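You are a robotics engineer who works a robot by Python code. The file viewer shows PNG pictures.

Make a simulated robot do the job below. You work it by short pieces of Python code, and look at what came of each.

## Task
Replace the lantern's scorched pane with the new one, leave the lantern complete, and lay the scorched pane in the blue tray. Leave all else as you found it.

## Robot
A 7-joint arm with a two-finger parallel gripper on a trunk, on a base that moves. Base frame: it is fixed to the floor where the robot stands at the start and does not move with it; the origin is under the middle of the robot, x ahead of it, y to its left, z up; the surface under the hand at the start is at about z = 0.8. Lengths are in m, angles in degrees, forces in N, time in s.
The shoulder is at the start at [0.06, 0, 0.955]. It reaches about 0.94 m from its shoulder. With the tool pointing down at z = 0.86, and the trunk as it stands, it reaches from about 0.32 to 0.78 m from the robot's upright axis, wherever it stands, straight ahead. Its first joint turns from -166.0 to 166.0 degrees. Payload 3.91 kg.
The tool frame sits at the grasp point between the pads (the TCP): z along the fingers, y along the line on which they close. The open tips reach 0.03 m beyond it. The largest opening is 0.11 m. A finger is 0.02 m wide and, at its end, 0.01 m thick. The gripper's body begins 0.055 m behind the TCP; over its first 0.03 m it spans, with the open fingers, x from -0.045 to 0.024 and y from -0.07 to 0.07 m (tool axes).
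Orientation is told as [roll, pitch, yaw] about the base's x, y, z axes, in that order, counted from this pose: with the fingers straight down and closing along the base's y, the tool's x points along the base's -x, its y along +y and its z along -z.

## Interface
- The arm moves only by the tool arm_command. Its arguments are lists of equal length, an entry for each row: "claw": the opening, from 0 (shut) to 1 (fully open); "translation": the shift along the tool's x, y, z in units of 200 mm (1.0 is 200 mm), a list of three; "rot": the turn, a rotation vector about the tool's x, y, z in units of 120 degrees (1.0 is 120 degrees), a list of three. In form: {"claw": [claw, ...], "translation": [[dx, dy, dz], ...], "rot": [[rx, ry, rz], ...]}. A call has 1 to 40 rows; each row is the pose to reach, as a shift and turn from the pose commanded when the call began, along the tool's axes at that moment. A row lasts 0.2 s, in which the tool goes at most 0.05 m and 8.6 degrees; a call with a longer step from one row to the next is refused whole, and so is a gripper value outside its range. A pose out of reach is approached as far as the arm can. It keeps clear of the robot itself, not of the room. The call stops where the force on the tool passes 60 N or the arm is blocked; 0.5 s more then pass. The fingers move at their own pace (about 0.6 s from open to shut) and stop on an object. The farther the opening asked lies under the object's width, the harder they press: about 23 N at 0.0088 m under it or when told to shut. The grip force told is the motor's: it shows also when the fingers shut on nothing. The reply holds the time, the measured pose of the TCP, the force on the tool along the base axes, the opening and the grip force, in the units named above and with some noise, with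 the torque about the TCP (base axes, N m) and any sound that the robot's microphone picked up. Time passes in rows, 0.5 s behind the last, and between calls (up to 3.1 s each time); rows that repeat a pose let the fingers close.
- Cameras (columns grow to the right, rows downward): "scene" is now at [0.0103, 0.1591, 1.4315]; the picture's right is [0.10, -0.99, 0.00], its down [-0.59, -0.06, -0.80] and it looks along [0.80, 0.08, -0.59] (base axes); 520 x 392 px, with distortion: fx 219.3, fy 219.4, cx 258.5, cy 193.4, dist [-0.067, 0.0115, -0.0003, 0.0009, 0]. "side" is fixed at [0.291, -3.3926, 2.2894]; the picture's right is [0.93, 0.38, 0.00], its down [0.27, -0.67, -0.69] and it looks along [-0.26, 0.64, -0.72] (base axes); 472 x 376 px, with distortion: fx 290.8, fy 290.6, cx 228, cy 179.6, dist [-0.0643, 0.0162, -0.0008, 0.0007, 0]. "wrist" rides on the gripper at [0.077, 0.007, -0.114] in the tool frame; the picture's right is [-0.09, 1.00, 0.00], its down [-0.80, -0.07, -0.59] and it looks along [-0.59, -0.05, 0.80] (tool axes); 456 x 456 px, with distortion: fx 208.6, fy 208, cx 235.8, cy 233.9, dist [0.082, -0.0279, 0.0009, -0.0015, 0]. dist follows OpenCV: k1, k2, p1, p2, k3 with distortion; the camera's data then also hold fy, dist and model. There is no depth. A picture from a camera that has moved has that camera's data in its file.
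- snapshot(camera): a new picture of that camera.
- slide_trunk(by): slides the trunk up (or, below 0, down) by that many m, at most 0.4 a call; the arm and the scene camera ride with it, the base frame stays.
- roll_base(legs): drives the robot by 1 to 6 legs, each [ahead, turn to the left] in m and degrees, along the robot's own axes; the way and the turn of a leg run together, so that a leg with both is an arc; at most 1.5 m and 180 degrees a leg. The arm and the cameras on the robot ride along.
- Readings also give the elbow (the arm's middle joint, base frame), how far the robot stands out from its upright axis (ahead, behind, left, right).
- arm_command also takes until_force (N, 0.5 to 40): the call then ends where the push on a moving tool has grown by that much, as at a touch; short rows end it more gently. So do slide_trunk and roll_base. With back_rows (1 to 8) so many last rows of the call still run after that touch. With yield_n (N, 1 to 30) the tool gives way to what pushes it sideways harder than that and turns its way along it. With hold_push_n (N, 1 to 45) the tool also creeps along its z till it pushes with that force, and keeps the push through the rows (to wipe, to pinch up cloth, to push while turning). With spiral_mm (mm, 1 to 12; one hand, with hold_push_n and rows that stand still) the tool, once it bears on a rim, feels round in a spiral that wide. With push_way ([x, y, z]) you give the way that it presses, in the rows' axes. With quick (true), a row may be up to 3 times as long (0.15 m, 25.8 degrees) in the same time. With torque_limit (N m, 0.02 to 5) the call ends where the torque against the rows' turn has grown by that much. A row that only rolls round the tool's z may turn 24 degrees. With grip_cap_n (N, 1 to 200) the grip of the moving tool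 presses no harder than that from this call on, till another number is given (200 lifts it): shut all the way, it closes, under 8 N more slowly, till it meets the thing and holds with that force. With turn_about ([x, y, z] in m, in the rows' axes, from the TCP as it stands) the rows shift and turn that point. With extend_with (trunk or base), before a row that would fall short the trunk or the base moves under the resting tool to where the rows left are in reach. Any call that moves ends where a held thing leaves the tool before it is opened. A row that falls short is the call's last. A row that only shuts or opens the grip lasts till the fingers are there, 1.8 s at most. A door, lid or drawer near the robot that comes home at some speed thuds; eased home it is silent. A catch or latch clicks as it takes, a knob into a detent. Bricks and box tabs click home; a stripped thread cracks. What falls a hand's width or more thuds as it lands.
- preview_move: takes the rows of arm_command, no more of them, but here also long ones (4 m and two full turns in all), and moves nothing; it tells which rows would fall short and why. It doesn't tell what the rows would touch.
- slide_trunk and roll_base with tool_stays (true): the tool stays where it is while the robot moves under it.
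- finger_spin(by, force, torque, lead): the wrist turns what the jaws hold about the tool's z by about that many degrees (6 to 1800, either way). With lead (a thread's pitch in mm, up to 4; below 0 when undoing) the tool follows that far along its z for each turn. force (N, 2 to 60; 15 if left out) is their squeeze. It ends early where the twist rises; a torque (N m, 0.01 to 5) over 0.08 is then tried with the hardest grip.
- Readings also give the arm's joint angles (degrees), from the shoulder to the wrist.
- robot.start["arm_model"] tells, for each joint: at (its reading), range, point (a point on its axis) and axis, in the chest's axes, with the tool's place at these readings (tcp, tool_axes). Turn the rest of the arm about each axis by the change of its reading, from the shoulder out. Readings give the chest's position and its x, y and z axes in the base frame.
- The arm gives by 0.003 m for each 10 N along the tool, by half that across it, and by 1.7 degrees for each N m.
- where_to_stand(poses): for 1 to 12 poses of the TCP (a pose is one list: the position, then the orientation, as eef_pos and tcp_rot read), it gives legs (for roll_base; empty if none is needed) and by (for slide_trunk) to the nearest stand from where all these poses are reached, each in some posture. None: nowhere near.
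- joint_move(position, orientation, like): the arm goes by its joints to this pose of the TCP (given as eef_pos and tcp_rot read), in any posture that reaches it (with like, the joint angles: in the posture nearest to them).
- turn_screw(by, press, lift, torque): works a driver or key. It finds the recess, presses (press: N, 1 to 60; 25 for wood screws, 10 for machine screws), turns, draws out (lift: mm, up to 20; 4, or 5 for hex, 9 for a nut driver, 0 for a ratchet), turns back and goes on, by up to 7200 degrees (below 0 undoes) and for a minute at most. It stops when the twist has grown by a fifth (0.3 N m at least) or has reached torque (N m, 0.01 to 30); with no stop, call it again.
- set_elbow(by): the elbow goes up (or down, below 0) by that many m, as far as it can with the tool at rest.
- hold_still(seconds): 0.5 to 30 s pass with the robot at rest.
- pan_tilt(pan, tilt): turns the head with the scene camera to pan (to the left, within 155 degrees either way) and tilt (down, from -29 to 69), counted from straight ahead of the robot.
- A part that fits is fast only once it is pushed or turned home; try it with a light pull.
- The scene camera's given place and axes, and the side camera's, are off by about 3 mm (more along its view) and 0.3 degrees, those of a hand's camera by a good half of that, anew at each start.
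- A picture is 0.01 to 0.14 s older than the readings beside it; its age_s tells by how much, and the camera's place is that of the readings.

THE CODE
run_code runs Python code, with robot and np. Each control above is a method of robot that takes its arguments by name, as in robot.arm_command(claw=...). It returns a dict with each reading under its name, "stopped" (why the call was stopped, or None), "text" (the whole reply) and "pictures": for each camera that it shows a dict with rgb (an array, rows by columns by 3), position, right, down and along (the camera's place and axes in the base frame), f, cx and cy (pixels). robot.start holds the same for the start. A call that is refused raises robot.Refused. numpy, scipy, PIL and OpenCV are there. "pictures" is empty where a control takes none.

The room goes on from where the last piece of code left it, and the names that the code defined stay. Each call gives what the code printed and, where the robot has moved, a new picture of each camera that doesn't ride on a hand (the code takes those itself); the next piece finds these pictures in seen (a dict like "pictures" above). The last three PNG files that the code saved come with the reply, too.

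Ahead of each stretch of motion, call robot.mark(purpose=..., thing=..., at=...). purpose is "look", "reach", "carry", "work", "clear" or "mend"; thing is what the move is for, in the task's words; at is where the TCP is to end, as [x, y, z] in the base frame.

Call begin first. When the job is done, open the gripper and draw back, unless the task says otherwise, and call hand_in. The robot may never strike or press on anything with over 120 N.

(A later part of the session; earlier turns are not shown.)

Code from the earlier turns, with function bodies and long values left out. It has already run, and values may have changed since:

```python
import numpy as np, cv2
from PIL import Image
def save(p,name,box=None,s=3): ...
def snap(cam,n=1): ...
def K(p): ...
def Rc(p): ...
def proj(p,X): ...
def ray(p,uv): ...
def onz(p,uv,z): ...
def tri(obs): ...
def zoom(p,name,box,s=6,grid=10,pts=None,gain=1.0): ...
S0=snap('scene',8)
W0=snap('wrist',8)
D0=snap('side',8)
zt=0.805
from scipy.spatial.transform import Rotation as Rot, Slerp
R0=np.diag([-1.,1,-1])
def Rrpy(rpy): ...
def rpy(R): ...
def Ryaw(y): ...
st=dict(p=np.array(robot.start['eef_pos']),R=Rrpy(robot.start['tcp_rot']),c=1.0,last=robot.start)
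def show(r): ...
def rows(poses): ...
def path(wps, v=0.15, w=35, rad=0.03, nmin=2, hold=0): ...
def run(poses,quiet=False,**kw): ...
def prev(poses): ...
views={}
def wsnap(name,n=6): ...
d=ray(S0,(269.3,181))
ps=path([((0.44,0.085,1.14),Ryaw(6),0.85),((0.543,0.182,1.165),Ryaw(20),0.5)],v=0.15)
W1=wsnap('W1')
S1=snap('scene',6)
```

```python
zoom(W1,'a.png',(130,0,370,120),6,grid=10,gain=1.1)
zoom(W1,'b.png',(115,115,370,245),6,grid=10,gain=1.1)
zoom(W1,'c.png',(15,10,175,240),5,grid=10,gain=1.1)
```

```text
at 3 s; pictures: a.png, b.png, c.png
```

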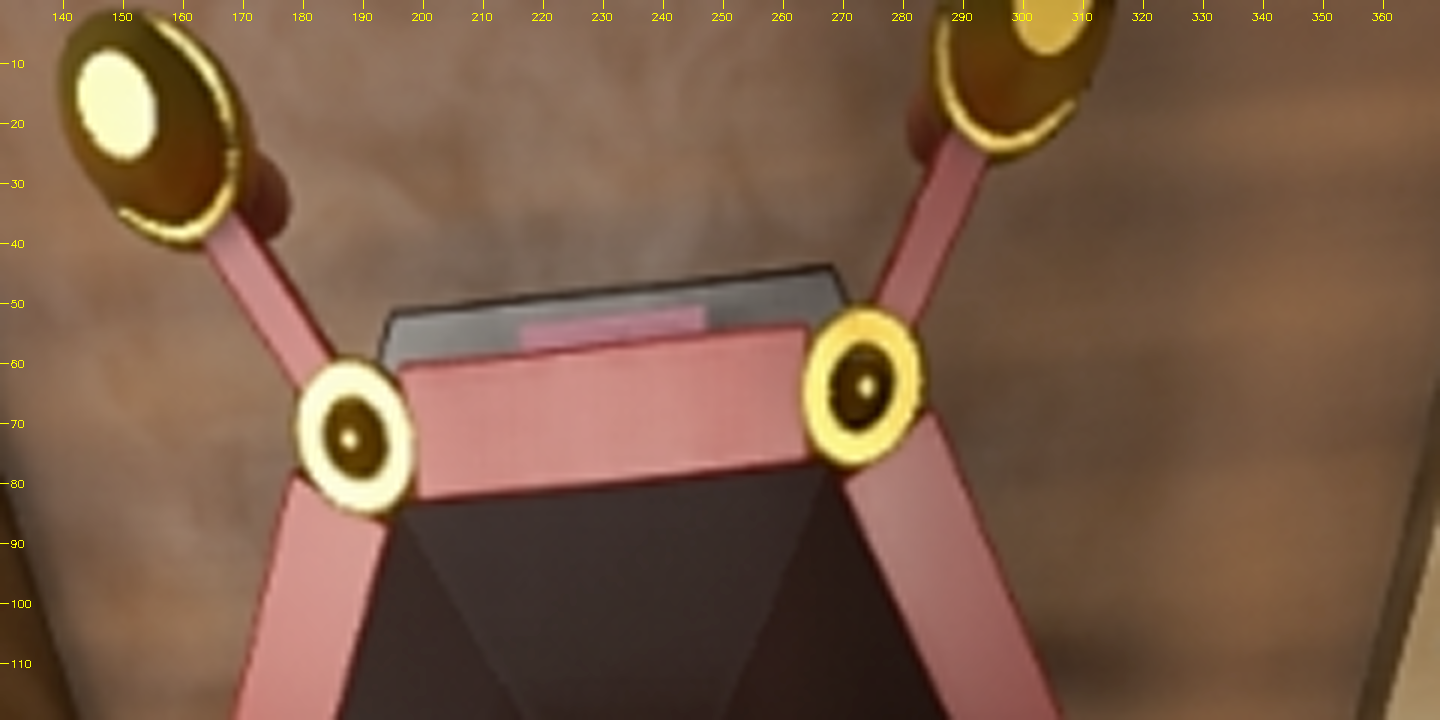

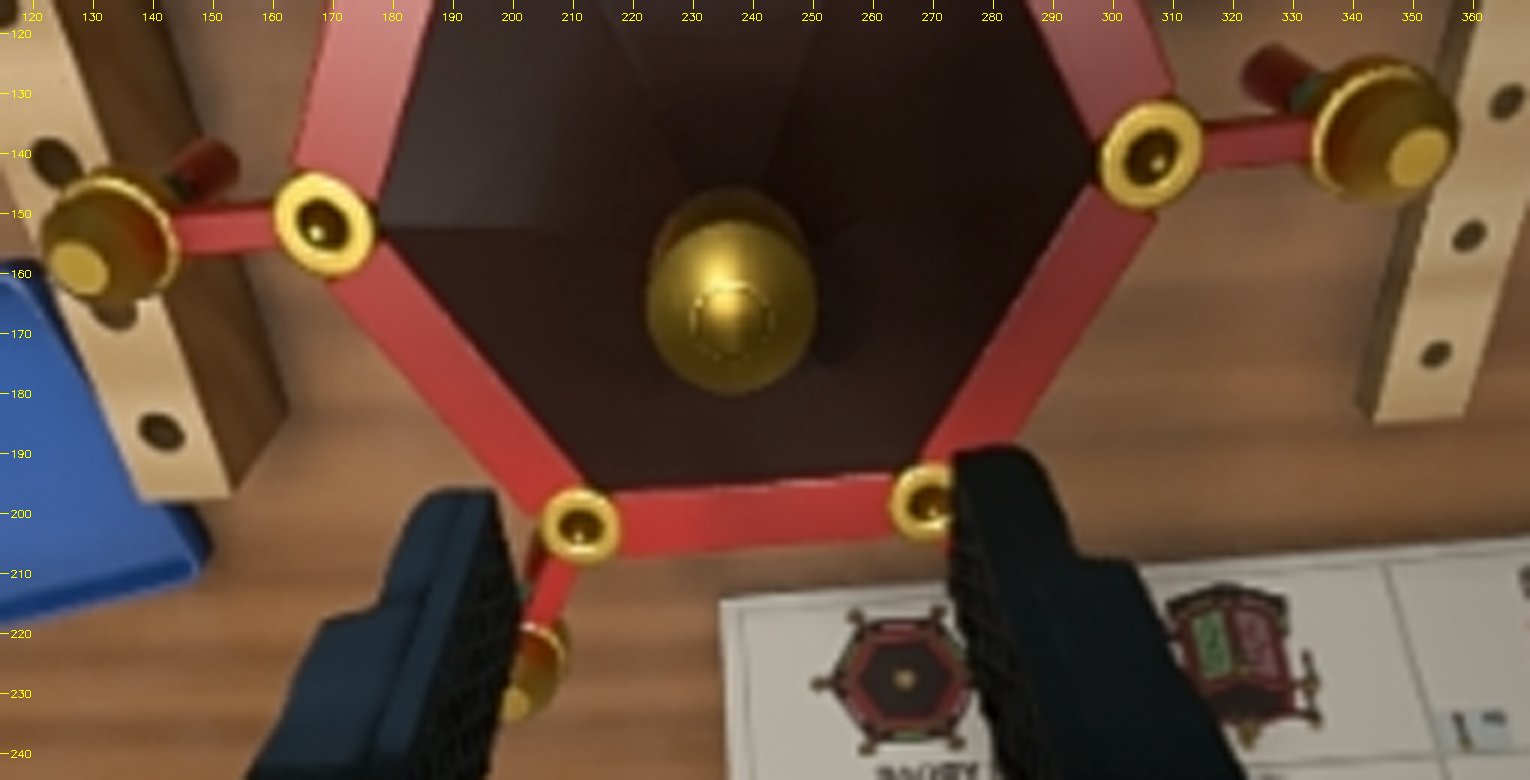

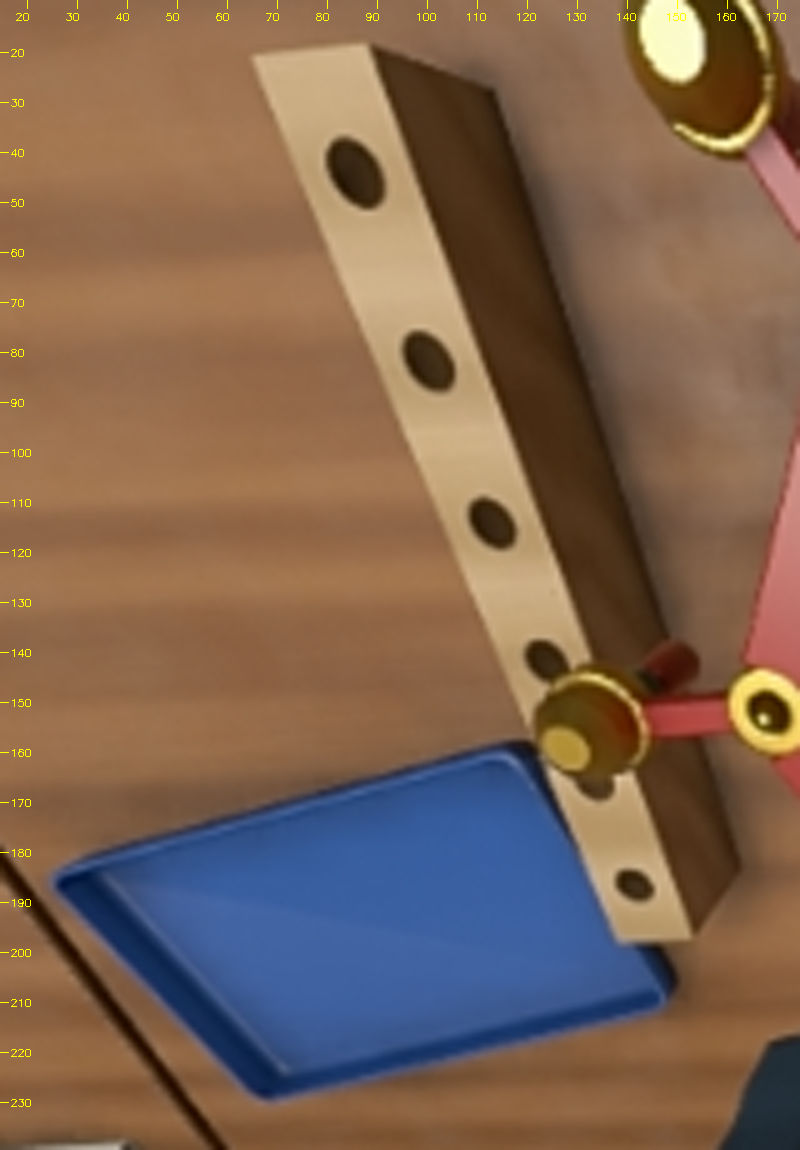

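```python
from scipy.optimize import least_squares
def corr(p,d):
    q=dict(p); R=Rc(p).T; R2=R@Rot.from_rotvec(d[3:6]).as_matrix()
    q['position']=p['position']+R@d[:3]; q['right'],q['down'],q['along']=R2.T; return q
views['S0']=S0
for k in('W0','W1'):
    p=views[k]; print(k,p['tR'].T@(p['position']-p['tp']),(Rc(p)@p['tR']).ravel())
# vertex index: angle = th+30+60*i ; 0=D(back-left),1=C(left),2=A(front-left),3=B,4=F(right),5=E
obs=[('S0','c2',(261.5,220.7)),('S0','c3',(289.5,215.5)),('S0','c1',(241.5,206.7)),('S0','c0',(250.3,190.3)),
('W0','c2',(376.3,206.5)),('W0','c3',(293.8,233.3)),('W0','c1',(421.3,243.8)),
('W1','c3',(188.6,72.2)),('W1','c2',(273.2,63.7)),('W1','c4',(168.6,151.7)),('W1','c1',(306.3,140.1)),('W1','c5',(211.3,201.9)),('W1','c0',(269.4,198.1)),
('W0','t2',(416.3,172)),('W0','t3',(267.7,225)),('W1','t3',(149,16.7)),('W1','t4',(127.7,159)),('W1','t1',(350.8,140.7)),('W1','t5',(200.2,231.8)),
('S0','h0',(337.3,245.3)),('S0','h1',(331,235.8)),('S0','h2',(325.2,227.1)),('S0','h3',(319.8,219.2)),('S0','h4',(314.8,211.7)),('S0','h5',(310.2,204.7)),
('W0','h0',(181.3,202.3)),('W0','h1',(194.2,221)),('W0','h2',(205.4,237.4)),('W0','h3',(215.6,252.2)),
('W1','h0',(85.7,44)),('W1','h1',(100.3,81.7)),('W1','h2',(113.1,114)),('W1','h5',(141.5,186.4)),
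('S0','rfl',(336.5,252.7)),('W0','rfl',(181.3,186)),('W1','rfl',(88.5,18)),('S0','rfr',(345.7,250.5)),('W0','rfr',(165,193.7)),('W1','rfr',(65,20.7)),
('S0','rflb',(332.5,266.2)),('W0','rflb',(189.3,170.7)),('W1','rflb',(113.5,27.7)),
('S0','p0',(197.2,277)),('S0','p1',(197,265.8)),('S0','p2',(196.6,255.4)),('S0','p3',(196.3,246)),('S0','p4',(196.1,237.4)),('S0','p5',(195.8,229.3)),
('W1','p0',(390.3,43)),('W1','p1',(381,76.5)),('W1','p2',(373,105.8)),('W1','p3',(365.6,131.5)),('W1','p4',(359.3,153.7)),('W1','p5',(353.8,173.4)),
('S0','bA',(258.5,268.3)),('W0','bA',(323.5,136)),('W1','bA',(268,44)),('S0','bB',(292.8,261)),('W0','bB',(258.5,166)),('W1','bB',(195,52))]
def U(a): return np.array([np.cos(np.radians(a)),np.sin(np.radians(a)),0])
Z=np.array([0,0,1.])
def fit(obs,verbose=True):
    free=sorted({n for _,n,_ in obs if not(len(n)==2 and n[0] in 'cthp' and n[1].isdigit())})
    x0=[0]*12+[0.543,0.182,20,0.085,1.0,0.128,1.024, 0.5,-0.05,0.87,20,0.044, 0.373,0.388,0.825,20,0.042]
    for n in free: x0+=list(tri([(views[v],uv) for v,m,uv in obs if m==n])[0])
    def pt(x,n):
        if n in free: i=29+3*free.index(n); return x[i:i+3]
        i=int(n[1])
        if n[0]=='c': return np.array([x[12],x[13],x[16]])+x[15]*U(x[14]+30+60*i)
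        if n[0]=='t': return np.array([x[12],x[13],x[18]])+x[17]*U(x[14]+30+60*i)
        if n[0]=='h': return x[19:22]+i*x[23]*U(x[22])
        if n[0]=='p': return x[24:27]+i*x[28]*U(x[27])
    def res(x):
        cams={v:corr(views[v],x[0:6] if v[0]=='W' else x[6:12]) for v in {o[0] for o in obs}}
        r=[(proj(cams[v],pt(x,n))[0]-uv)/(0.3 if n[0] in 'chp' and len(n)==2 else 0.6) for v,n,uv in obs]
        return np.r_[np.ravel(r),x[0:3]/0.002,x[3:6]/0.003,x[6:9]/0.003,x[9:12]/0.005]
    s=least_squares(res,x0,loss='soft_l1',x_scale='jac'); x=s.x
    sd=np.sqrt(np.diag(np.linalg.inv(s.jac.T@s.jac)))
    if verbose:
        print('wrist',x[:6],sd[:6]);print('scene',x[6:12],sd[6:12]);print('lantern',x[12:19],sd[12:19]);print('rack',x[19:24],sd[19:24]);print('prack',x[24:29])
        for n in free: print(n,pt(x,n))
        r=res(x)[:2*len(obs)].reshape(-1,2); print('rms',r.std(),[(o[0],o[1],np.round(e,1)) for o,e in zip(obs,r) if abs(e).max()>2])
    return x,{n:pt(x,n) for _,n,_ in obs}
X,PT=fit(obs)
```

```text
W0 [ 0.0768  0.0058 -0.1127] [-0.0895  0.996   0.0006 -0.8006 -0.0716 -0.5949 -0.5925 -0.0538  0.8038]
W1 [ 0.076   0.0052 -0.1141] [-0.086   0.9963  0.0001 -0.8011 -0.069  -0.5946 -0.5924 -0.0513  0.8041]
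wrist [ 0.0002  0.0012  0.0001 -0.002  -0.0001 -0.0002] [0.0016 0.0018 0.0017 0.0021 0.0023 0.0022]
scene [ 0.002   0.0009  0.0011 -0.0041  0.0021  0.0056] [0.0023 0.0023 0.0019 0.0031 0.0032 0.0027]
lantern [ 0.5382  0.1783 19.271   0.0855  1.0035  0.1287  1.0235] [0.002  0.0016 0.1531 0.0003 0.0021 0.0005 0.0021]
rack [ 0.4961 -0.0499  0.8745 19.2527  0.0422] [0.0022 0.0024 0.0024 0.2146 0.0002]
prack [ 0.375   0.3873  0.818  19.3741  0.0423]
bA [0.4244 0.1981 0.8206]
bB [0.4629 0.089  0.821 ]
rfl [ 0.4674 -0.0431  0.8728]
rflb [ 0.4684 -0.0433  0.7993]
rfr [ 0.4782 -0.0733  0.8736]
rms 0.5137359614188649 [('S0', 'c3', array([2.3, 0.5])), ('W0', 'bA', array([ 2.7, -0.9])), ('W1', 'bA', array([-2.1,  0.5]))]
at 3 s; pictures: none, as the robot has not moved
```

```python
def snap(cam,n=1):
    ps=[robot.snapshot(camera=cam)['pictures'][cam] for i in range(n)]
    p=dict(ps[-1]); p['rgb']=np.clip(np.mean([q['rgb'].astype(float) for q in ps],0)+.5,0,255).astype(np.uint8)
    for k in('position','right','down','along'): p[k]=np.mean([q[k] for q in ps],0)
    p['psd']=np.std([q['position'] for q in ps],0)
    return p
t=snap('wrist',6); print(t['position'],W1['position'],t['psd'])
def cw(p): return corr(p,X[:6])
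def cs(p): return corr(p,X[6:12])
LC=np.array([X[12],X[13],0]); TH=19.3; A_=U(TH); L_=U(TH+90)
def T(a,l,z): return LC+a*A_+l*L_+z*Z
def toT(p): d=np.array(p)-LC; return np.array([d@A_,d@L_,d[2]])
w1=cw(W1); w0=cw(W0); s0=cs(S0)
for uv in [(25,185.5),(121,157),(150.5,209),(67,230)]: print('tray',toT(onz(w1,uv,0.818)))
print('tray corner',toT(tri([(s0,(366,204)),(w1,(25,185.5))])[0]))
for n in('h0','h5','rfl','rfr','bA','bB'): print(n,toT(PT[n]))
print('rack back',toT(onz(w1,(138,198),0.874)),toT(onz(w1,(153,197.3),0.874)))
Xk,e=tri([(s0,(269.3,185.3)),(w1,(236.4,165.5))]); print('knob centre',toT(Xk),e, 'dia',2*14.1/208.6*((Xk-w1['position'])@w1['along']))
Xb,e=tri([(s0,(229,224.3)),(w0,(424,203.5)),(w1,(326,126.5))]); print('tassel bottom',toT(Xb),e)
# fingers in the tool frame
for v,g in(('W1',0.0545),):
    p=cw(views[v]); print(proj(p,[p['tp']+p['tR']@np.array([0.01,s*g/2,0.03]) for s in(-1,1)]))
pts=[T(0,0,z) for z in np.arange(1.03,1.091,0.01)]
zoom(s0,'a.png',(245,170,295,205),18,pts=pts,gain=1.3,grid=5)
zoom(D0,'b.png',(350,35,390,75),20,gain=1.3)
zoom(cs(S1),'c.png',(215,130,325,280),7,gain=1.4,pts=[st['last']['eef_pos']])
```

```text
[0.4691 0.1601 1.2789] [0.4691 0.1601 1.2789] [0. 0. 0.]
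tray [ 0.1011 -0.4855  0.818 ]
tray [ 0.0519 -0.2492  0.818 ]
tray [ 0.1797 -0.23    0.818 ]
tray [ 0.2272 -0.4636  0.818 ]
tray corner [ 0.0996 -0.4806  0.8211]
h0 [-0.1151 -0.2015  0.8745]
h5 [ 0.0961 -0.2016  0.8745]
rfl [-0.14   -0.1855  0.8728]
rfr [-0.1397 -0.2176  0.8736]
bA [-0.1008  0.0563  0.8206]
bB [-0.1006 -0.0594  0.821 ]
rack back [ 0.1215 -0.2185  0.874 ] [ 0.1219 -0.1869  0.874 ]
knob centre [ 0.0023 -0.0003  1.065 ] [array([-0.1, -0. ]), array([-0.3, -0.1])] dia 0.0291094800696952
tassel bottom [0.001  0.1292 0.9378] [array([-0.1, -0.1]), array([ 0.5, -0.3]), array([-0.6,  0.2])]
[[199.8503 190.9811]
 [273.332  185.0929]]
at 3 s; pictures: a.png, b.png, c.png
```

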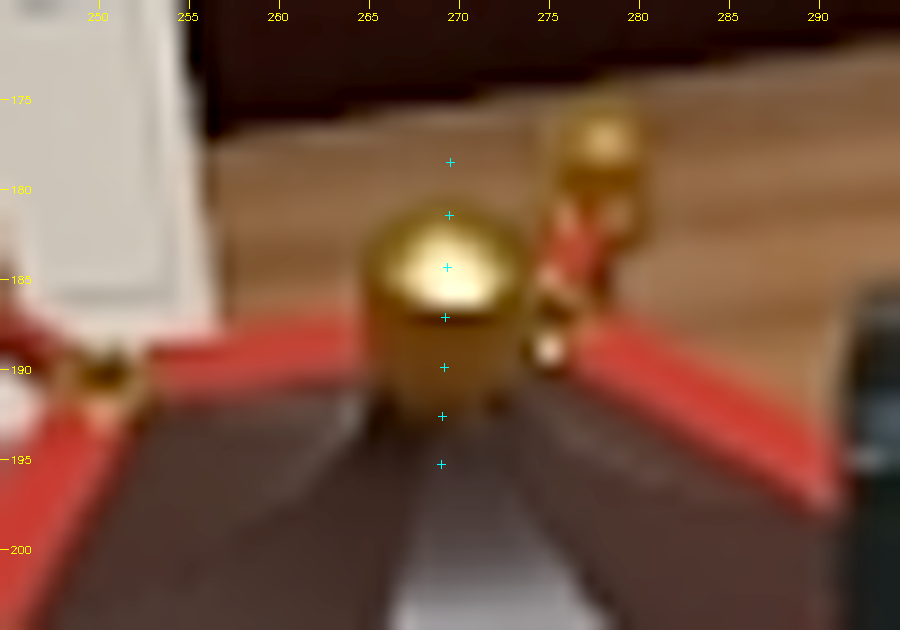

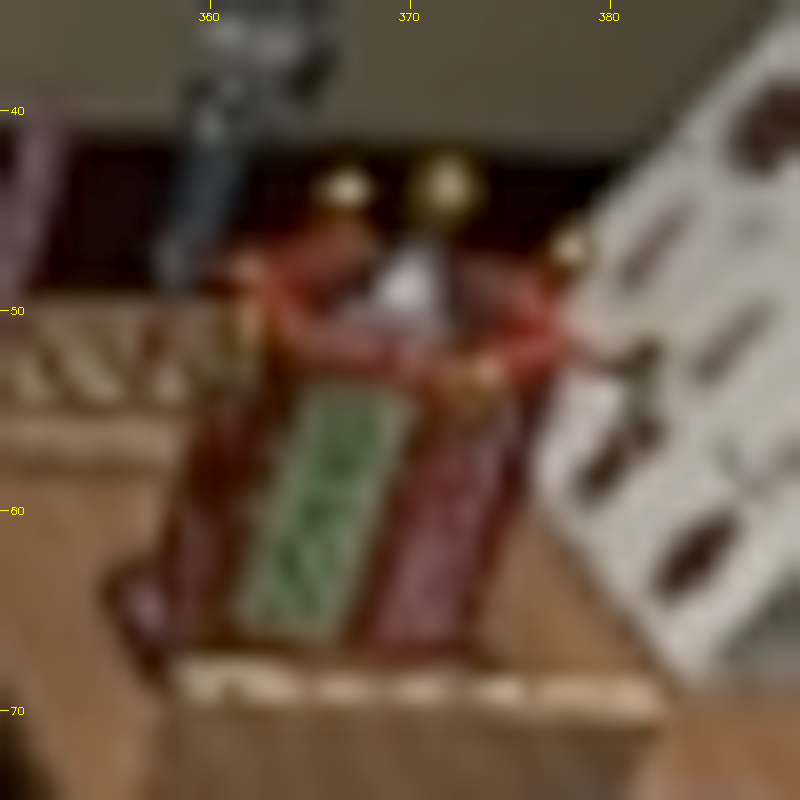

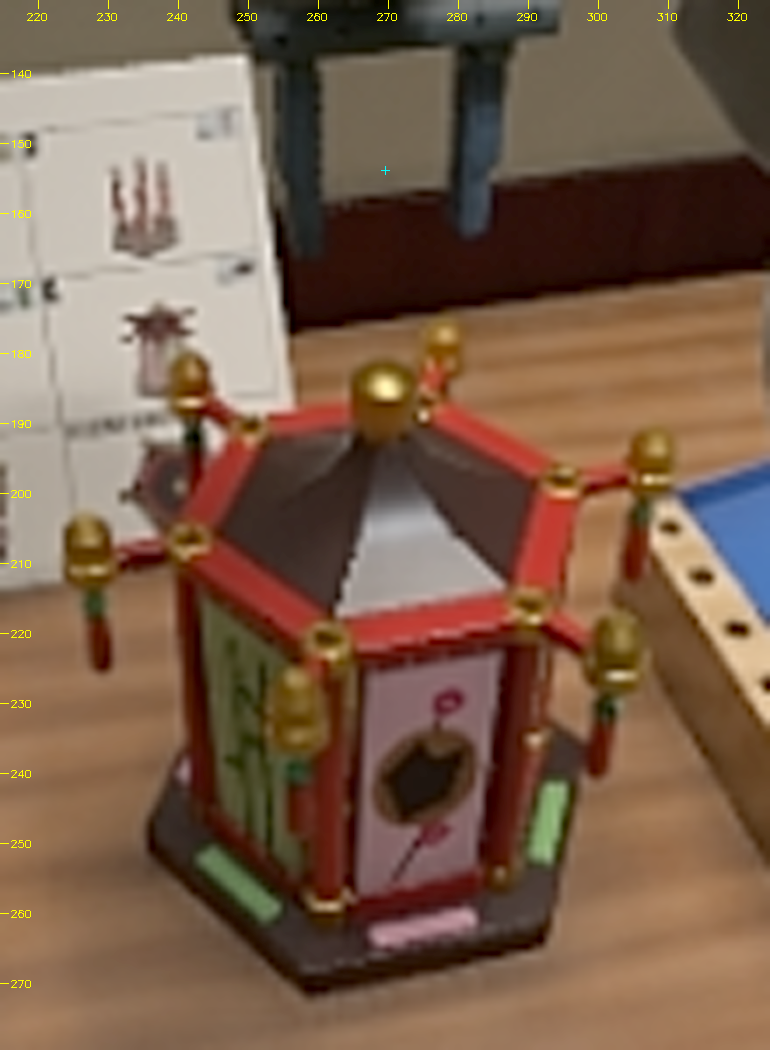

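```python
G_roof=T(0.001,0.0005,1.073)
robot.mark(purpose='reach',thing='lantern roof',at=G_roof.tolist())
r=run(path([(G_roof+[0.001,0.001,0.045],Ryaw(19.5),0.48),(G_roof,Ryaw(19.5),0.45)],v=0.08))
print(G_roof, np.array(r['eef_pos'])-G_roof)
W2=wsnap('W2'); S2=snap('scene',6)
p=W2; print(p['tR'].T@(p['position']-p['tp']),(Rc(p)@p['tR']).ravel())
ring=[T(0,0,z)+0.0145*U(a) for z in(1.048,1.068) for a in range(0,360,45)]
zoom(cw(W2),'a.png',(60,0,420,300),4,grid=20,gain=1.2,pts=ring+[T(0,0,1.0035)+0.0855*U(TH+30+60*i) for i in range(6)])
zoom(cs(S2),'b.png',(225,150,315,230),11,gain=1.4)
```

```text
{'stopped': None, 'time_s': 5.4, 'eef_pos': [0.5385, 0.1805, 1.0747], 'tcp_rot': [-0.2, 0.0, 19.4], 'contact_force': [-0.9, 0.3, -0.4], 'moment': [0.01, 0.0, 0.0], 'finger_gap': 0.0492, 'finger_force': 0.1, 'joint angles': [-11.9, 19.5, 12.0, 80.8, -4.2, 80.2, 4.6], 'elbow': [0.2175, 0.0406, 1.303]}
["joints allow a turn about the tool's z of: [180.0, -220.0]"]
[0.539  0.1791 1.073 ] [-0.0005  0.0014  0.0017]
[ 0.0763  0.0066 -0.1115] [-0.0874  0.9961  0.001  -0.802  -0.0697 -0.5933 -0.5909 -0.0527  0.805 ]
at 5 s; pictures: scene, side, a.png, b.png
```

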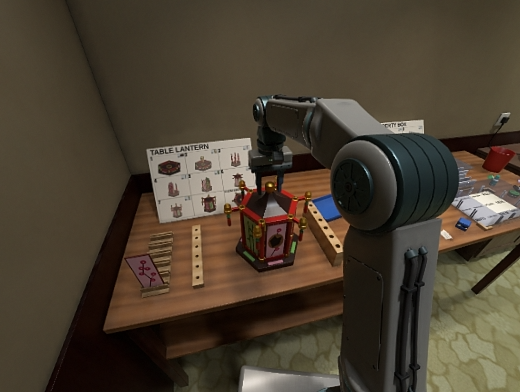

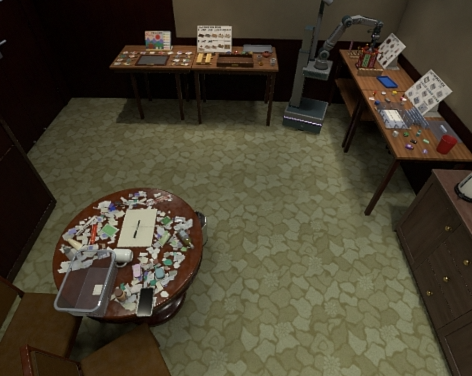

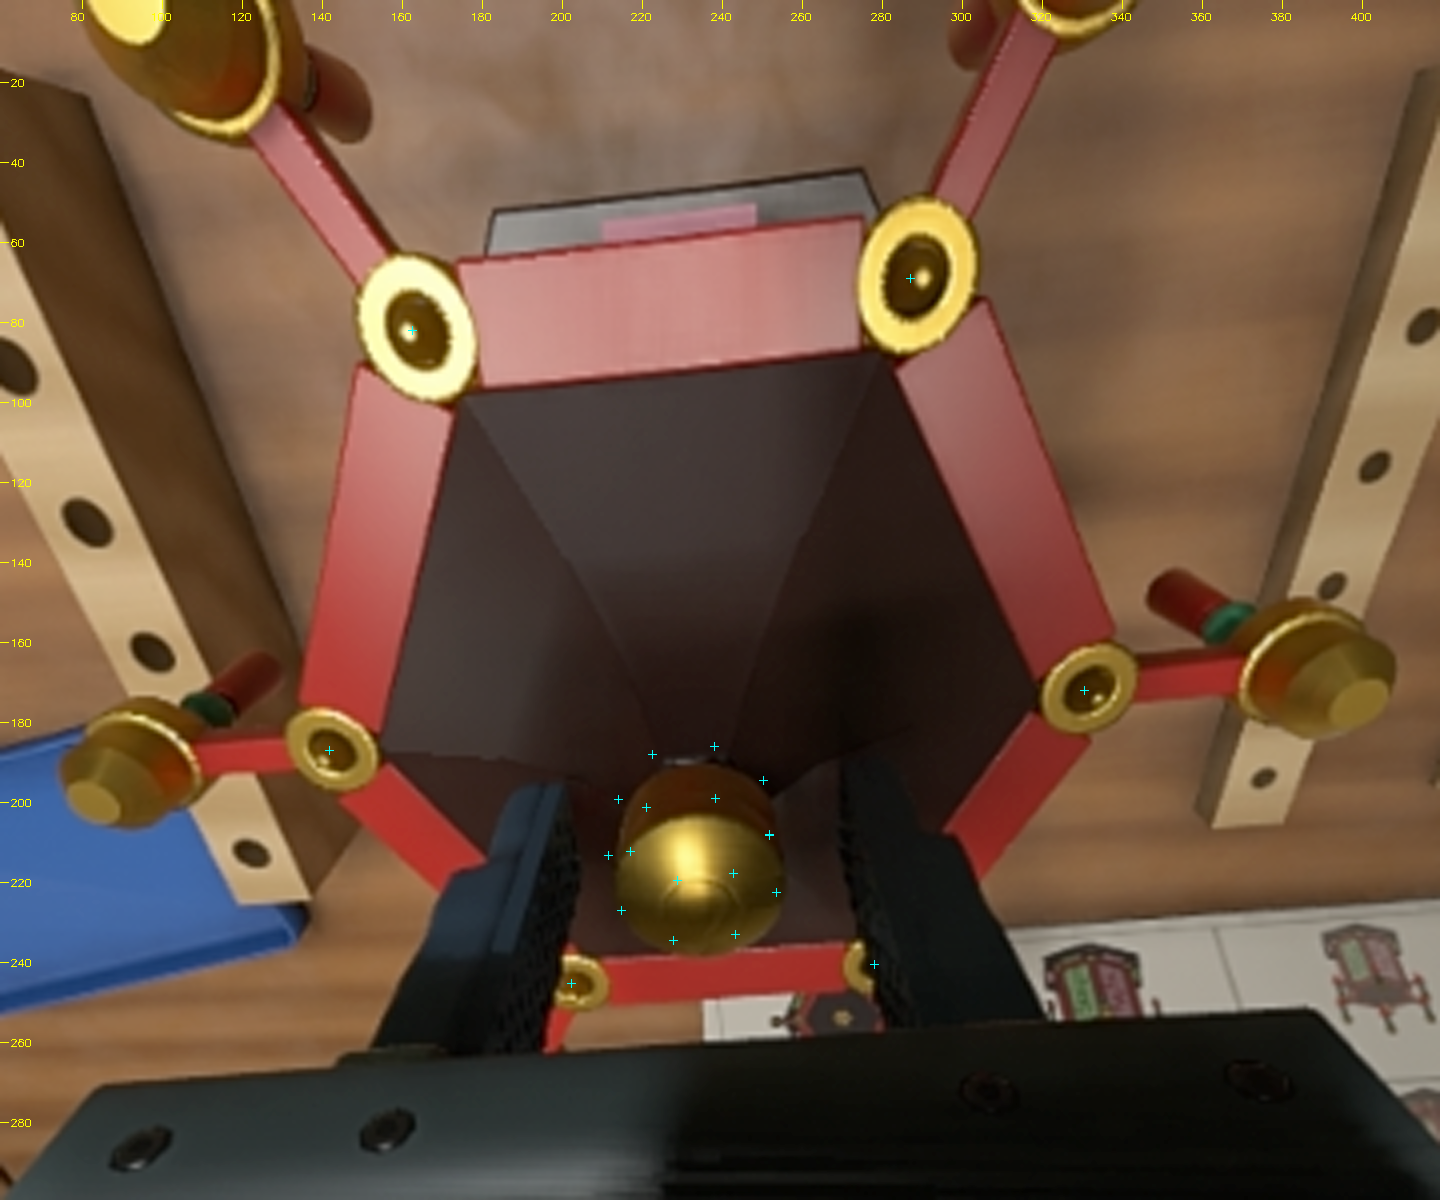

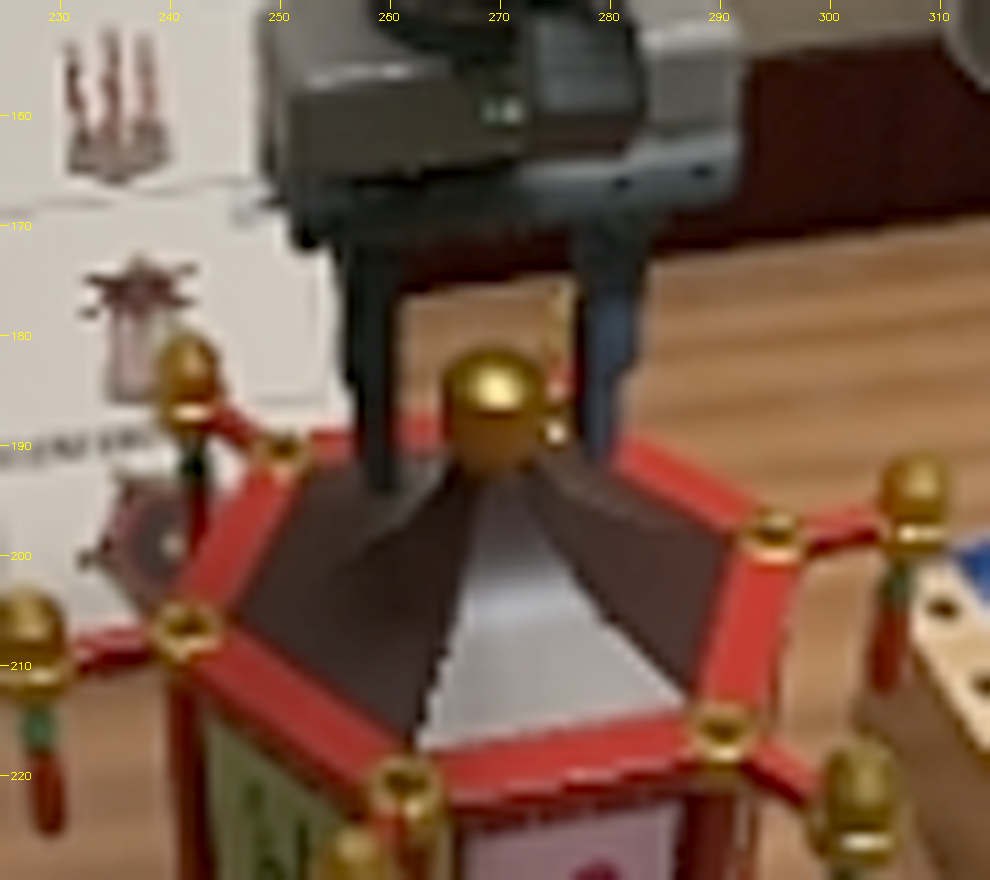

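```python
obs+=[('W2','c3',(163.8,81.3)),('W2','c2',(288.8,67.8)),('W2','c4',(142.7,186.5)),('W2','c1',(331.8,171.3)),('W2','t4',(83,200.7)),('W2','t1',(399.3,175.3)),('W2','h1',(81.5,130)),('W2','h2',(97.7,162.5)),('W2','h5',(122.5,212.7)),('W2','p1',(415.5,80.7)),('W2','p2',(403.3,116)),('W2','p5',(375.6,193.8)),('W2','bA',(275,42)),('W2','bB',(183.5,52.5)),
 ('S0','c4',(294.8,198.2)),('W2','knob',(234.6,219.5)),('W1','knob',(236.4,165.6))]
X,PT=fit(obs)
MP=np.mean([views[k]['tR'].T@(views[k]['position']-views[k]['tp']) for k in('W0','W1','W2')],0)
MR=Rot.from_matrix([views[k]['tR'].T@Rc(views[k]).T for k in('W0','W1','W2')]).mean().as_matrix()
def tool_of(p):
    R=Rot.from_matrix(Rc(p).T).as_matrix()@MR.T; return p['position']-R@MP,R
tp,tR=tool_of(W2); print('tool',tp,rpy(tR),'cmd',st['p']); print('W1',tool_of(W1)[0],rpy(tool_of(W1)[1]))
print('knob in tool',tR.T@(PT['knob']-tp),'axis in tool',tR.T@(np.array([X[12],X[13],1.06])-tp))
f=[tp+tR@np.array([x,s*0.0492/2,z]) for s in(-1,1) for x in(-.01,.01) for z in(0.03,0,-0.03)]
zoom(cw(W2),'a.png',(150,170,330,275),8,grid=10,gain=2.0,pts=f+[tp+tR@np.array([0,0,z]) for z in(0,0.01,0.02,0.03)])
```

```text
wrist [-0.0023  0.0009  0.      0.0018  0.0068  0.0024] [0.0019 0.0017 0.0017 0.0013 0.0023 0.0027]
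scene [ 0.0036  0.0004  0.0015 -0.0061  0.0002  0.0098] [0.0023 0.0023 0.002  0.0032 0.0035 0.0027]
lantern [ 0.5367  0.1778 19.3661  0.0854  1.0036  0.1284  1.0238] [0.0018 0.002  0.1913 0.0003 0.002  0.0005 0.002 ]
rack [ 0.4951 -0.0497  0.8726 19.4391  0.0422] [0.0022 0.0026 0.0025 0.2393 0.0002]
prack [ 0.3726  0.3865  0.8215 19.3845  0.042 ]
bA [0.4217 0.1996 0.8236]
bB [0.4605 0.0897 0.822 ]
knob [0.5386 0.178  1.0677]
rfl [ 0.4659 -0.0427  0.8721]
rflb [ 0.4665 -0.0424  0.799 ]
rfr [ 0.4768 -0.0729  0.8726]
rms 14.889962495809725 [('S0', 'c3', array([2.7, 0.2])), ('W0', 'bA', array([ 4.6, -1.4])), ('W2', 'h1', array([ -64.4, -128.2])), ('W2', 'h2', array([ -53.9, -106.4]))]
tool [0.5382 0.1811 1.0734] [-0.2192  0.0723 19.413 ] cmd [0.539  0.1791 1.073 ]
W1 [0.5435 0.1803 1.1665] [-0.1765 -0.2252 19.7952]
knob in tool [ 0.0006 -0.0031  0.0057] axis in tool [ 0.0024 -0.0026  0.0134]
at 5 s; pictures: a.png
```

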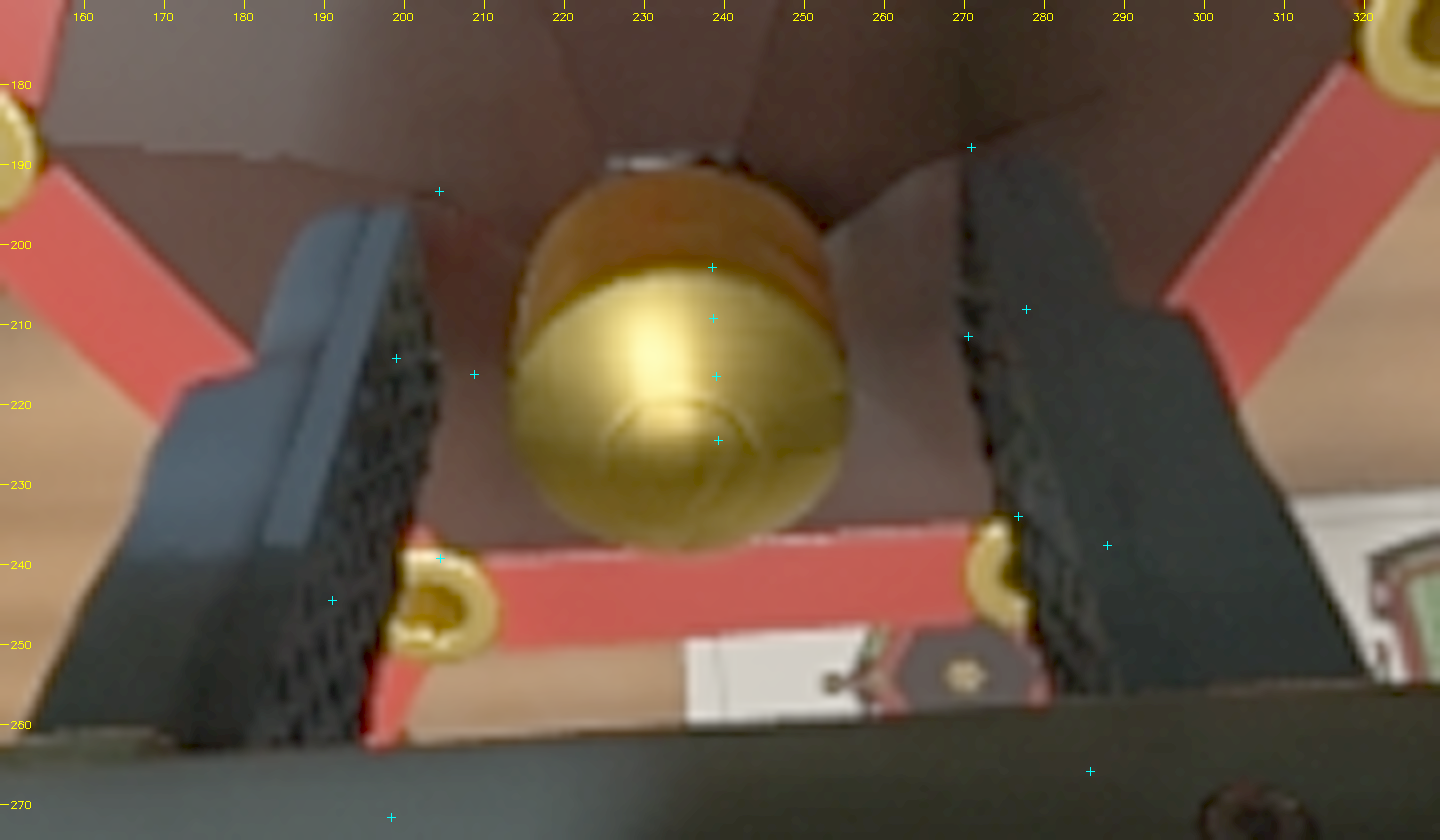

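```python
obs=[o for o in obs if not(o[0]=='W2' and o[1] in('h1','h2'))]+[('W2','h2',(81.5,130)),('W2','h3',(97.7,162.5))]
fobs=[('W2',0.0492,(200.4,195.3),(269.8,189.6)),('W1',0.0545,(197.2,195.8),(273.4,189.7)),('W0',0.11,(160.2,198.6),(312.3,186.3))]
def fit(obs,verbose=True):
    free=sorted({n for _,n,_ in obs if not(len(n)==2 and n[0] in 'cthp' and n[1].isdigit())})
    x0=[0]*12+[0.543,0.182,20,0.085,1.0,0.128,1.024, 0.5,-0.05,0.87,20,0.044, 0.373,0.388,0.825,20,0.042]
    for n in free: x0+=list(tri([(views[v],uv) for v,m,uv in obs if m==n])[0])
    vs=sorted({o[0] for o in obs if o[0][0]=='W'}); n0=len(x0); x0+=[0]*(6*len(vs))+[0.008,0.028,0]
    def pt(x,n):
        if n in free: i=29+3*free.index(n); return x[i:i+3]
        i=int(n[1])
        if n[0]=='c': return np.array([x[12],x[13],x[16]])+x[15]*U(x[14]+30+60*i)
        if n[0]=='t': return np.array([x[12],x[13],x[18]])+x[17]*U(x[14]+30+60*i)
        if n[0]=='h': return x[19:22]+i*x[23]*U(x[22])
        if n[0]=='p': return x[24:27]+i*x[28]*U(x[27])
    def res(x):
        cams={v:corr(views[v],x[0:6]+x[n0+6*vs.index(v):][:6] if v[0]=='W' else x[6:12]) for v in {o[0] for o in obs}}
        r=[(proj(cams[v],pt(x,n))[0]-uv)/(0.3 if n[0] in 'chp' and len(n)==2 else 0.6) for v,n,uv in obs]
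        ct=dict(W0); ct['position']=MP; ct['right'],ct['down'],ct['along']=MR.T; ct=corr(ct,x[:6])
        f=[(proj(ct,[[x[-3],-g/2-x[-1],x[-2]],[x[-3],g/2+x[-1],x[-2]]])-np.array([a,b])).ravel()/0.5 for _,g,a,b in fobs]
        return np.r_[np.ravel(r),np.ravel(f),x[0:3]/0.002,x[3:6]/0.003,x[6:9]/0.003,x[9:12]/0.005,(x[n0:-3].reshape(-1,6)/[.0005,.0005,.0005,.0015,.0015,.0015]).ravel(),(x[-3:]-[0.008,0.028,0])/[.003,.003,.001]]
    s=least_squares(res,x0,loss='soft_l1',x_scale='jac'); x=s.x
    sd=np.sqrt(np.diag(np.linalg.inv(s.jac.T@s.jac)))
    if verbose:
        print('wrist',x[:6],sd[:6]);print('scene',x[6:12],sd[6:12]);print('lantern',x[12:19],sd[12:19]);print('rack',x[19:24],sd[19:24]);print('prack',x[24:29]); print(x[n0:-3].reshape(-1,6),x[-3:])
        for n in free: print(n,pt(x,n))
        r=res(x)[:2*len(obs)].reshape(-1,2); print('rms',r.std(),[(o[0],o[1],np.round(e,1)) for o,e in zip(obs,r) if abs(e).max()>2],res(x)[2*len(obs):][:12])
    return x,{n:pt(x,n) for _,n,_ in obs}
X,PT=fit(obs)
print('knob in tool',tR.T@(PT['knob']-tp),'axis in tool',tR.T@(np.array([X[12],X[13],1.06])-tp))
```

```text
wrist [ 0.0008  0.0008 -0.0005 -0.0013  0.0005 -0.0004] [0.0004 0.0016 0.0016 0.0022 0.0021 0.002 ]
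scene [ 0.0013  0.001   0.0005 -0.0045  0.0014  0.0054] [0.002  0.0023 0.0021 0.0032 0.0028 0.0025]
lantern [ 0.5369  0.1792 19.3178  0.0855  1.0038  0.1285  1.024 ] [0.0017 0.0007 0.1421 0.0004 0.002  0.0006 0.002 ]
rack [ 0.4949 -0.0487  0.875  19.2989  0.0422] [0.0019 0.001  0.0026 0.2002 0.0002]
prack [ 0.3736  0.3879  0.8187 19.4087  0.0422]
[[-0.     -0.     -0.0002  0.0006  0.0004 -0.0006]
 [ 0.0004 -0.0001  0.      0.0001  0.0002  0.0003]
 [-0.0004  0.0001  0.0001 -0.0011 -0.0005  0.    ]] [0.0086 0.0289 0.001 ]
bA [0.4226 0.2003 0.8223]
bB [0.4614 0.0901 0.8218]
knob [0.5381 0.1797 1.069 ]
rfl [ 0.4661 -0.0419  0.8734]
rflb [ 0.4671 -0.0421  0.8   ]
rfr [ 0.477  -0.0721  0.8742]
rms 0.547228403628802 [('S0', 'c3', array([2.4, 0.6])), ('W0', 'bA', array([ 4.6, -1.2]))] [ 0.4987  0.3038 -0.1961  0.691  -0.1631 -0.1687 -0.0879 -0.1286 -0.135
 -0.4233  0.2071 -0.1438]
knob in tool [ 0.0006 -0.0013  0.0044] axis in tool [ 0.0019 -0.0013  0.0134]
at 5 s; pictures: none, as the robot has not moved
```

```python
LC=np.array([0.5372,0.1793,0])
G_roof=st['p']-0.001*A_-0.0012*L_
robot.mark(purpose='reach',thing='lantern roof',at=G_roof.tolist())
r=run([(G_roof,Ryaw(19.5),0.3),(G_roof,Ryaw(19.5),0.0),(G_roof,Ryaw(19.5),0.0)])
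W3=wsnap('W3'); print(tool_of(W3)[0],rpy(tool_of(W3)[1]))
robot.mark(purpose='carry',thing='lantern roof',at=(G_roof+0.035*Z).tolist())
r=run(path([(G_roof+0.035*Z,Ryaw(19.5),0.0)],v=0.025,hold=2),until_force=14)
W4=wsnap('W4'); S4=snap('scene',6); print(tool_of(W4)[0],rpy(tool_of(W4)[1]))
Image.fromarray(cv2.resize(np.hstack([W3['rgb'][:280,40:430],W4['rgb'][:280,40:430]]),None,fx=2,fy=2,interpolation=cv2.INTER_CUBIC)).save('a.png')
zoom(cs(S4),'b.png',(215,150,320,280),8,gain=1.4)
```

```text
{'stopped': None, 'time_s': 6.3, 'eef_pos': [0.5395, 0.1797, 1.0726], 'tcp_rot': [-0.2, 0.1, 19.4], 'contact_force': [0.3, 2.2, -0.3], 'moment': [0.01, 0.01, 0.0], 'finger_gap': 0.0278, 'finger_force': 23.2, 'joint angles': [-11.8, 19.5, 12.0, 80.9, -4.2, 80.1, 4.3], 'elbow': [0.2181, 0.0431, 1.2991]}
['mean force: [-0.02, 1.58, 0.08]', "joints allow a turn about the tool's z of: [180.0, -220.0]"]
[0.5377 0.1795 1.0737] [-0.1569  0.0124 19.5362]
{'stopped': None, 'time_s': 8.9, 'eef_pos': [0.5386, 0.178, 1.1078], 'tcp_rot': [-0.2, 0.0, 19.4], 'contact_force': [-0.2, 0.8, -3.5], 'moment': [0.03, -0.02, 0.01], 'finger_gap': 0.0278, 'finger_force': 23.1, 'joint angles': [-11.8, 19.1, 12.0, 75.7, -4.1, 85.7, 4.0], 'elbow': [0.216, 0.0389, 1.3018]}
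['mean force: [0.16, 0.14, -3.33]', "joints allow a turn about the tool's z of: [180.0, -210.0]"]
[0.538  0.1783 1.1087] [-0.1453 -0.0042 19.4037]
at 9 s; pictures: scene, side, a.png, b.png
```

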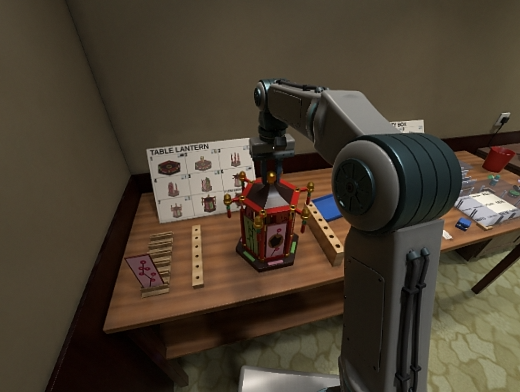

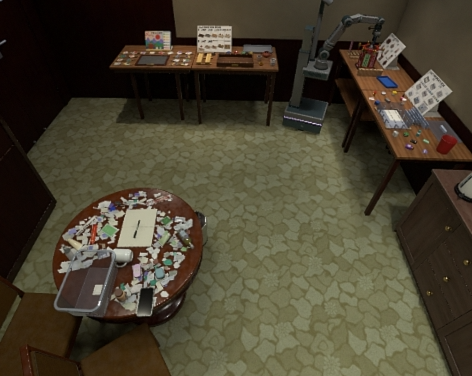

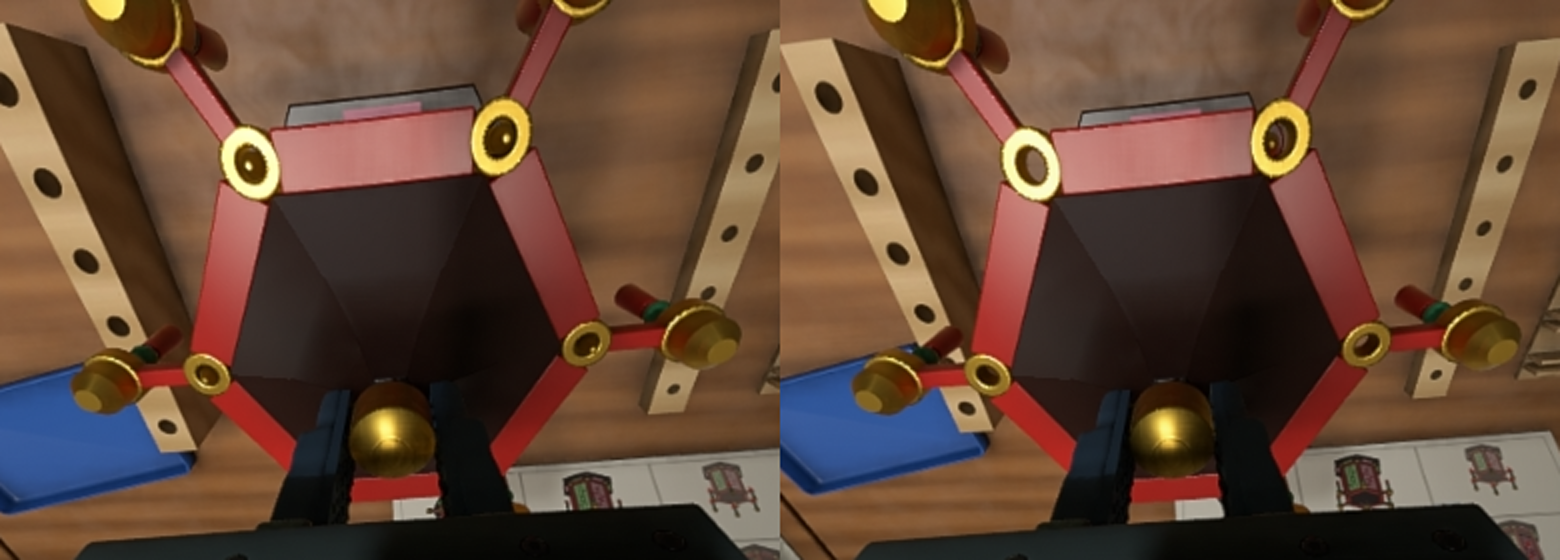

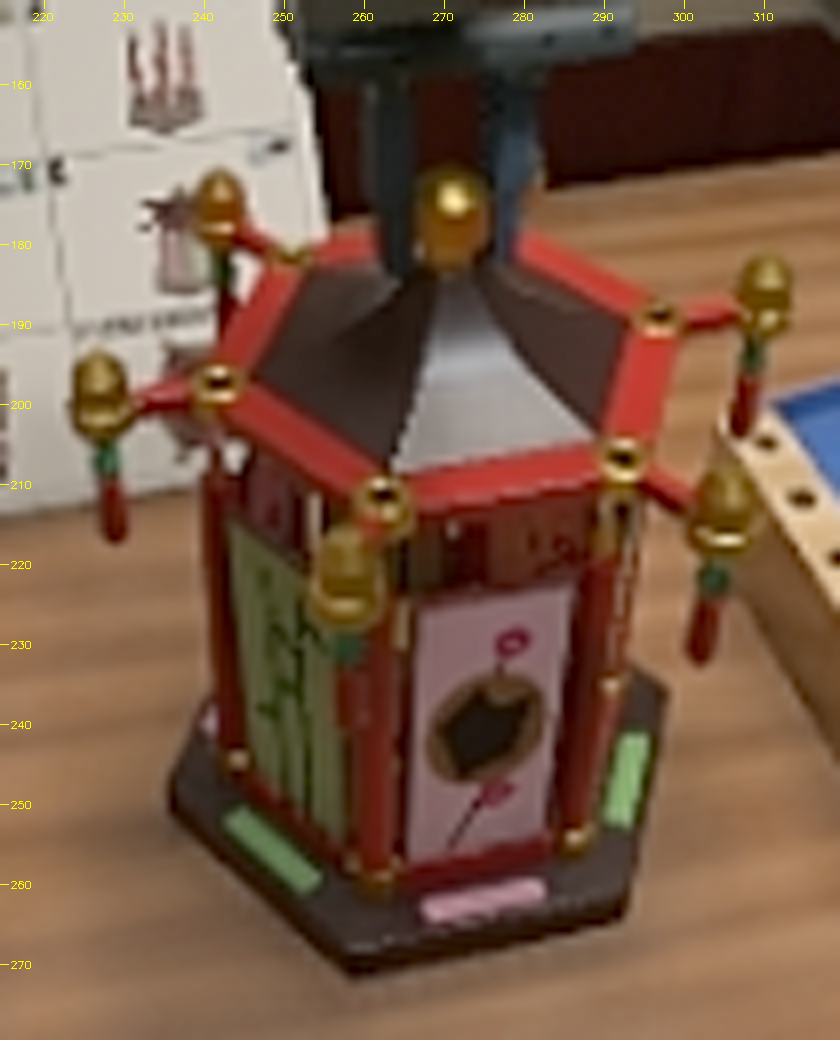

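```python
P_rack=T(-0.058,-0.2022,0.954); R_rack=Ryaw(30.5)
robot.mark(purpose='carry',thing='lantern roof',at=P_rack.tolist())
up=G_roof.copy(); up[2]=1.185
ov=P_rack.copy(); ov[2]=1.185
ps=path([(up,Ryaw(19.5),0),(ov,R_rack,0),(P_rack+0.15*Z,R_rack,0)],v=0.11,rad=0.035)
prev(ps)
r=run(ps)
W5=wsnap('W5'); S5=snap('scene',6); print(toT(tool_of(W5)[0]),rpy(tool_of(W5)[1]))
zoom(W5,'a.png',(0,0,456,280),3,grid=20,gain=1.2)
zoom(cs(S5),'b.png',(215,160,350,280),8,gain=1.4)
```

```text
20 every row is in reach
{'stopped': None, 'time_s': 13.3, 'eef_pos': [0.5508, -0.0291, 1.103], 'tcp_rot': [0.0, 0.0, 30.7], 'contact_force': [0.6, 0.2, -3.3], 'moment': [0.0, 0.03, -0.02], 'finger_gap': 0.0278, 'finger_force': 22.7, 'joint angles': [8.5, 15.7, 6.6, 81.0, -1.8, 83.5, -32.6], 'elbow': [0.1971, -0.0166, 1.3108]}
["joints allow a turn about the tool's z of: [210.0, -150.0]"]
[-0.0576 -0.1998  1.1045] [ 0.0328  0.0288 30.5994]
at 13 s; pictures: scene, side, a.png, b.png
```

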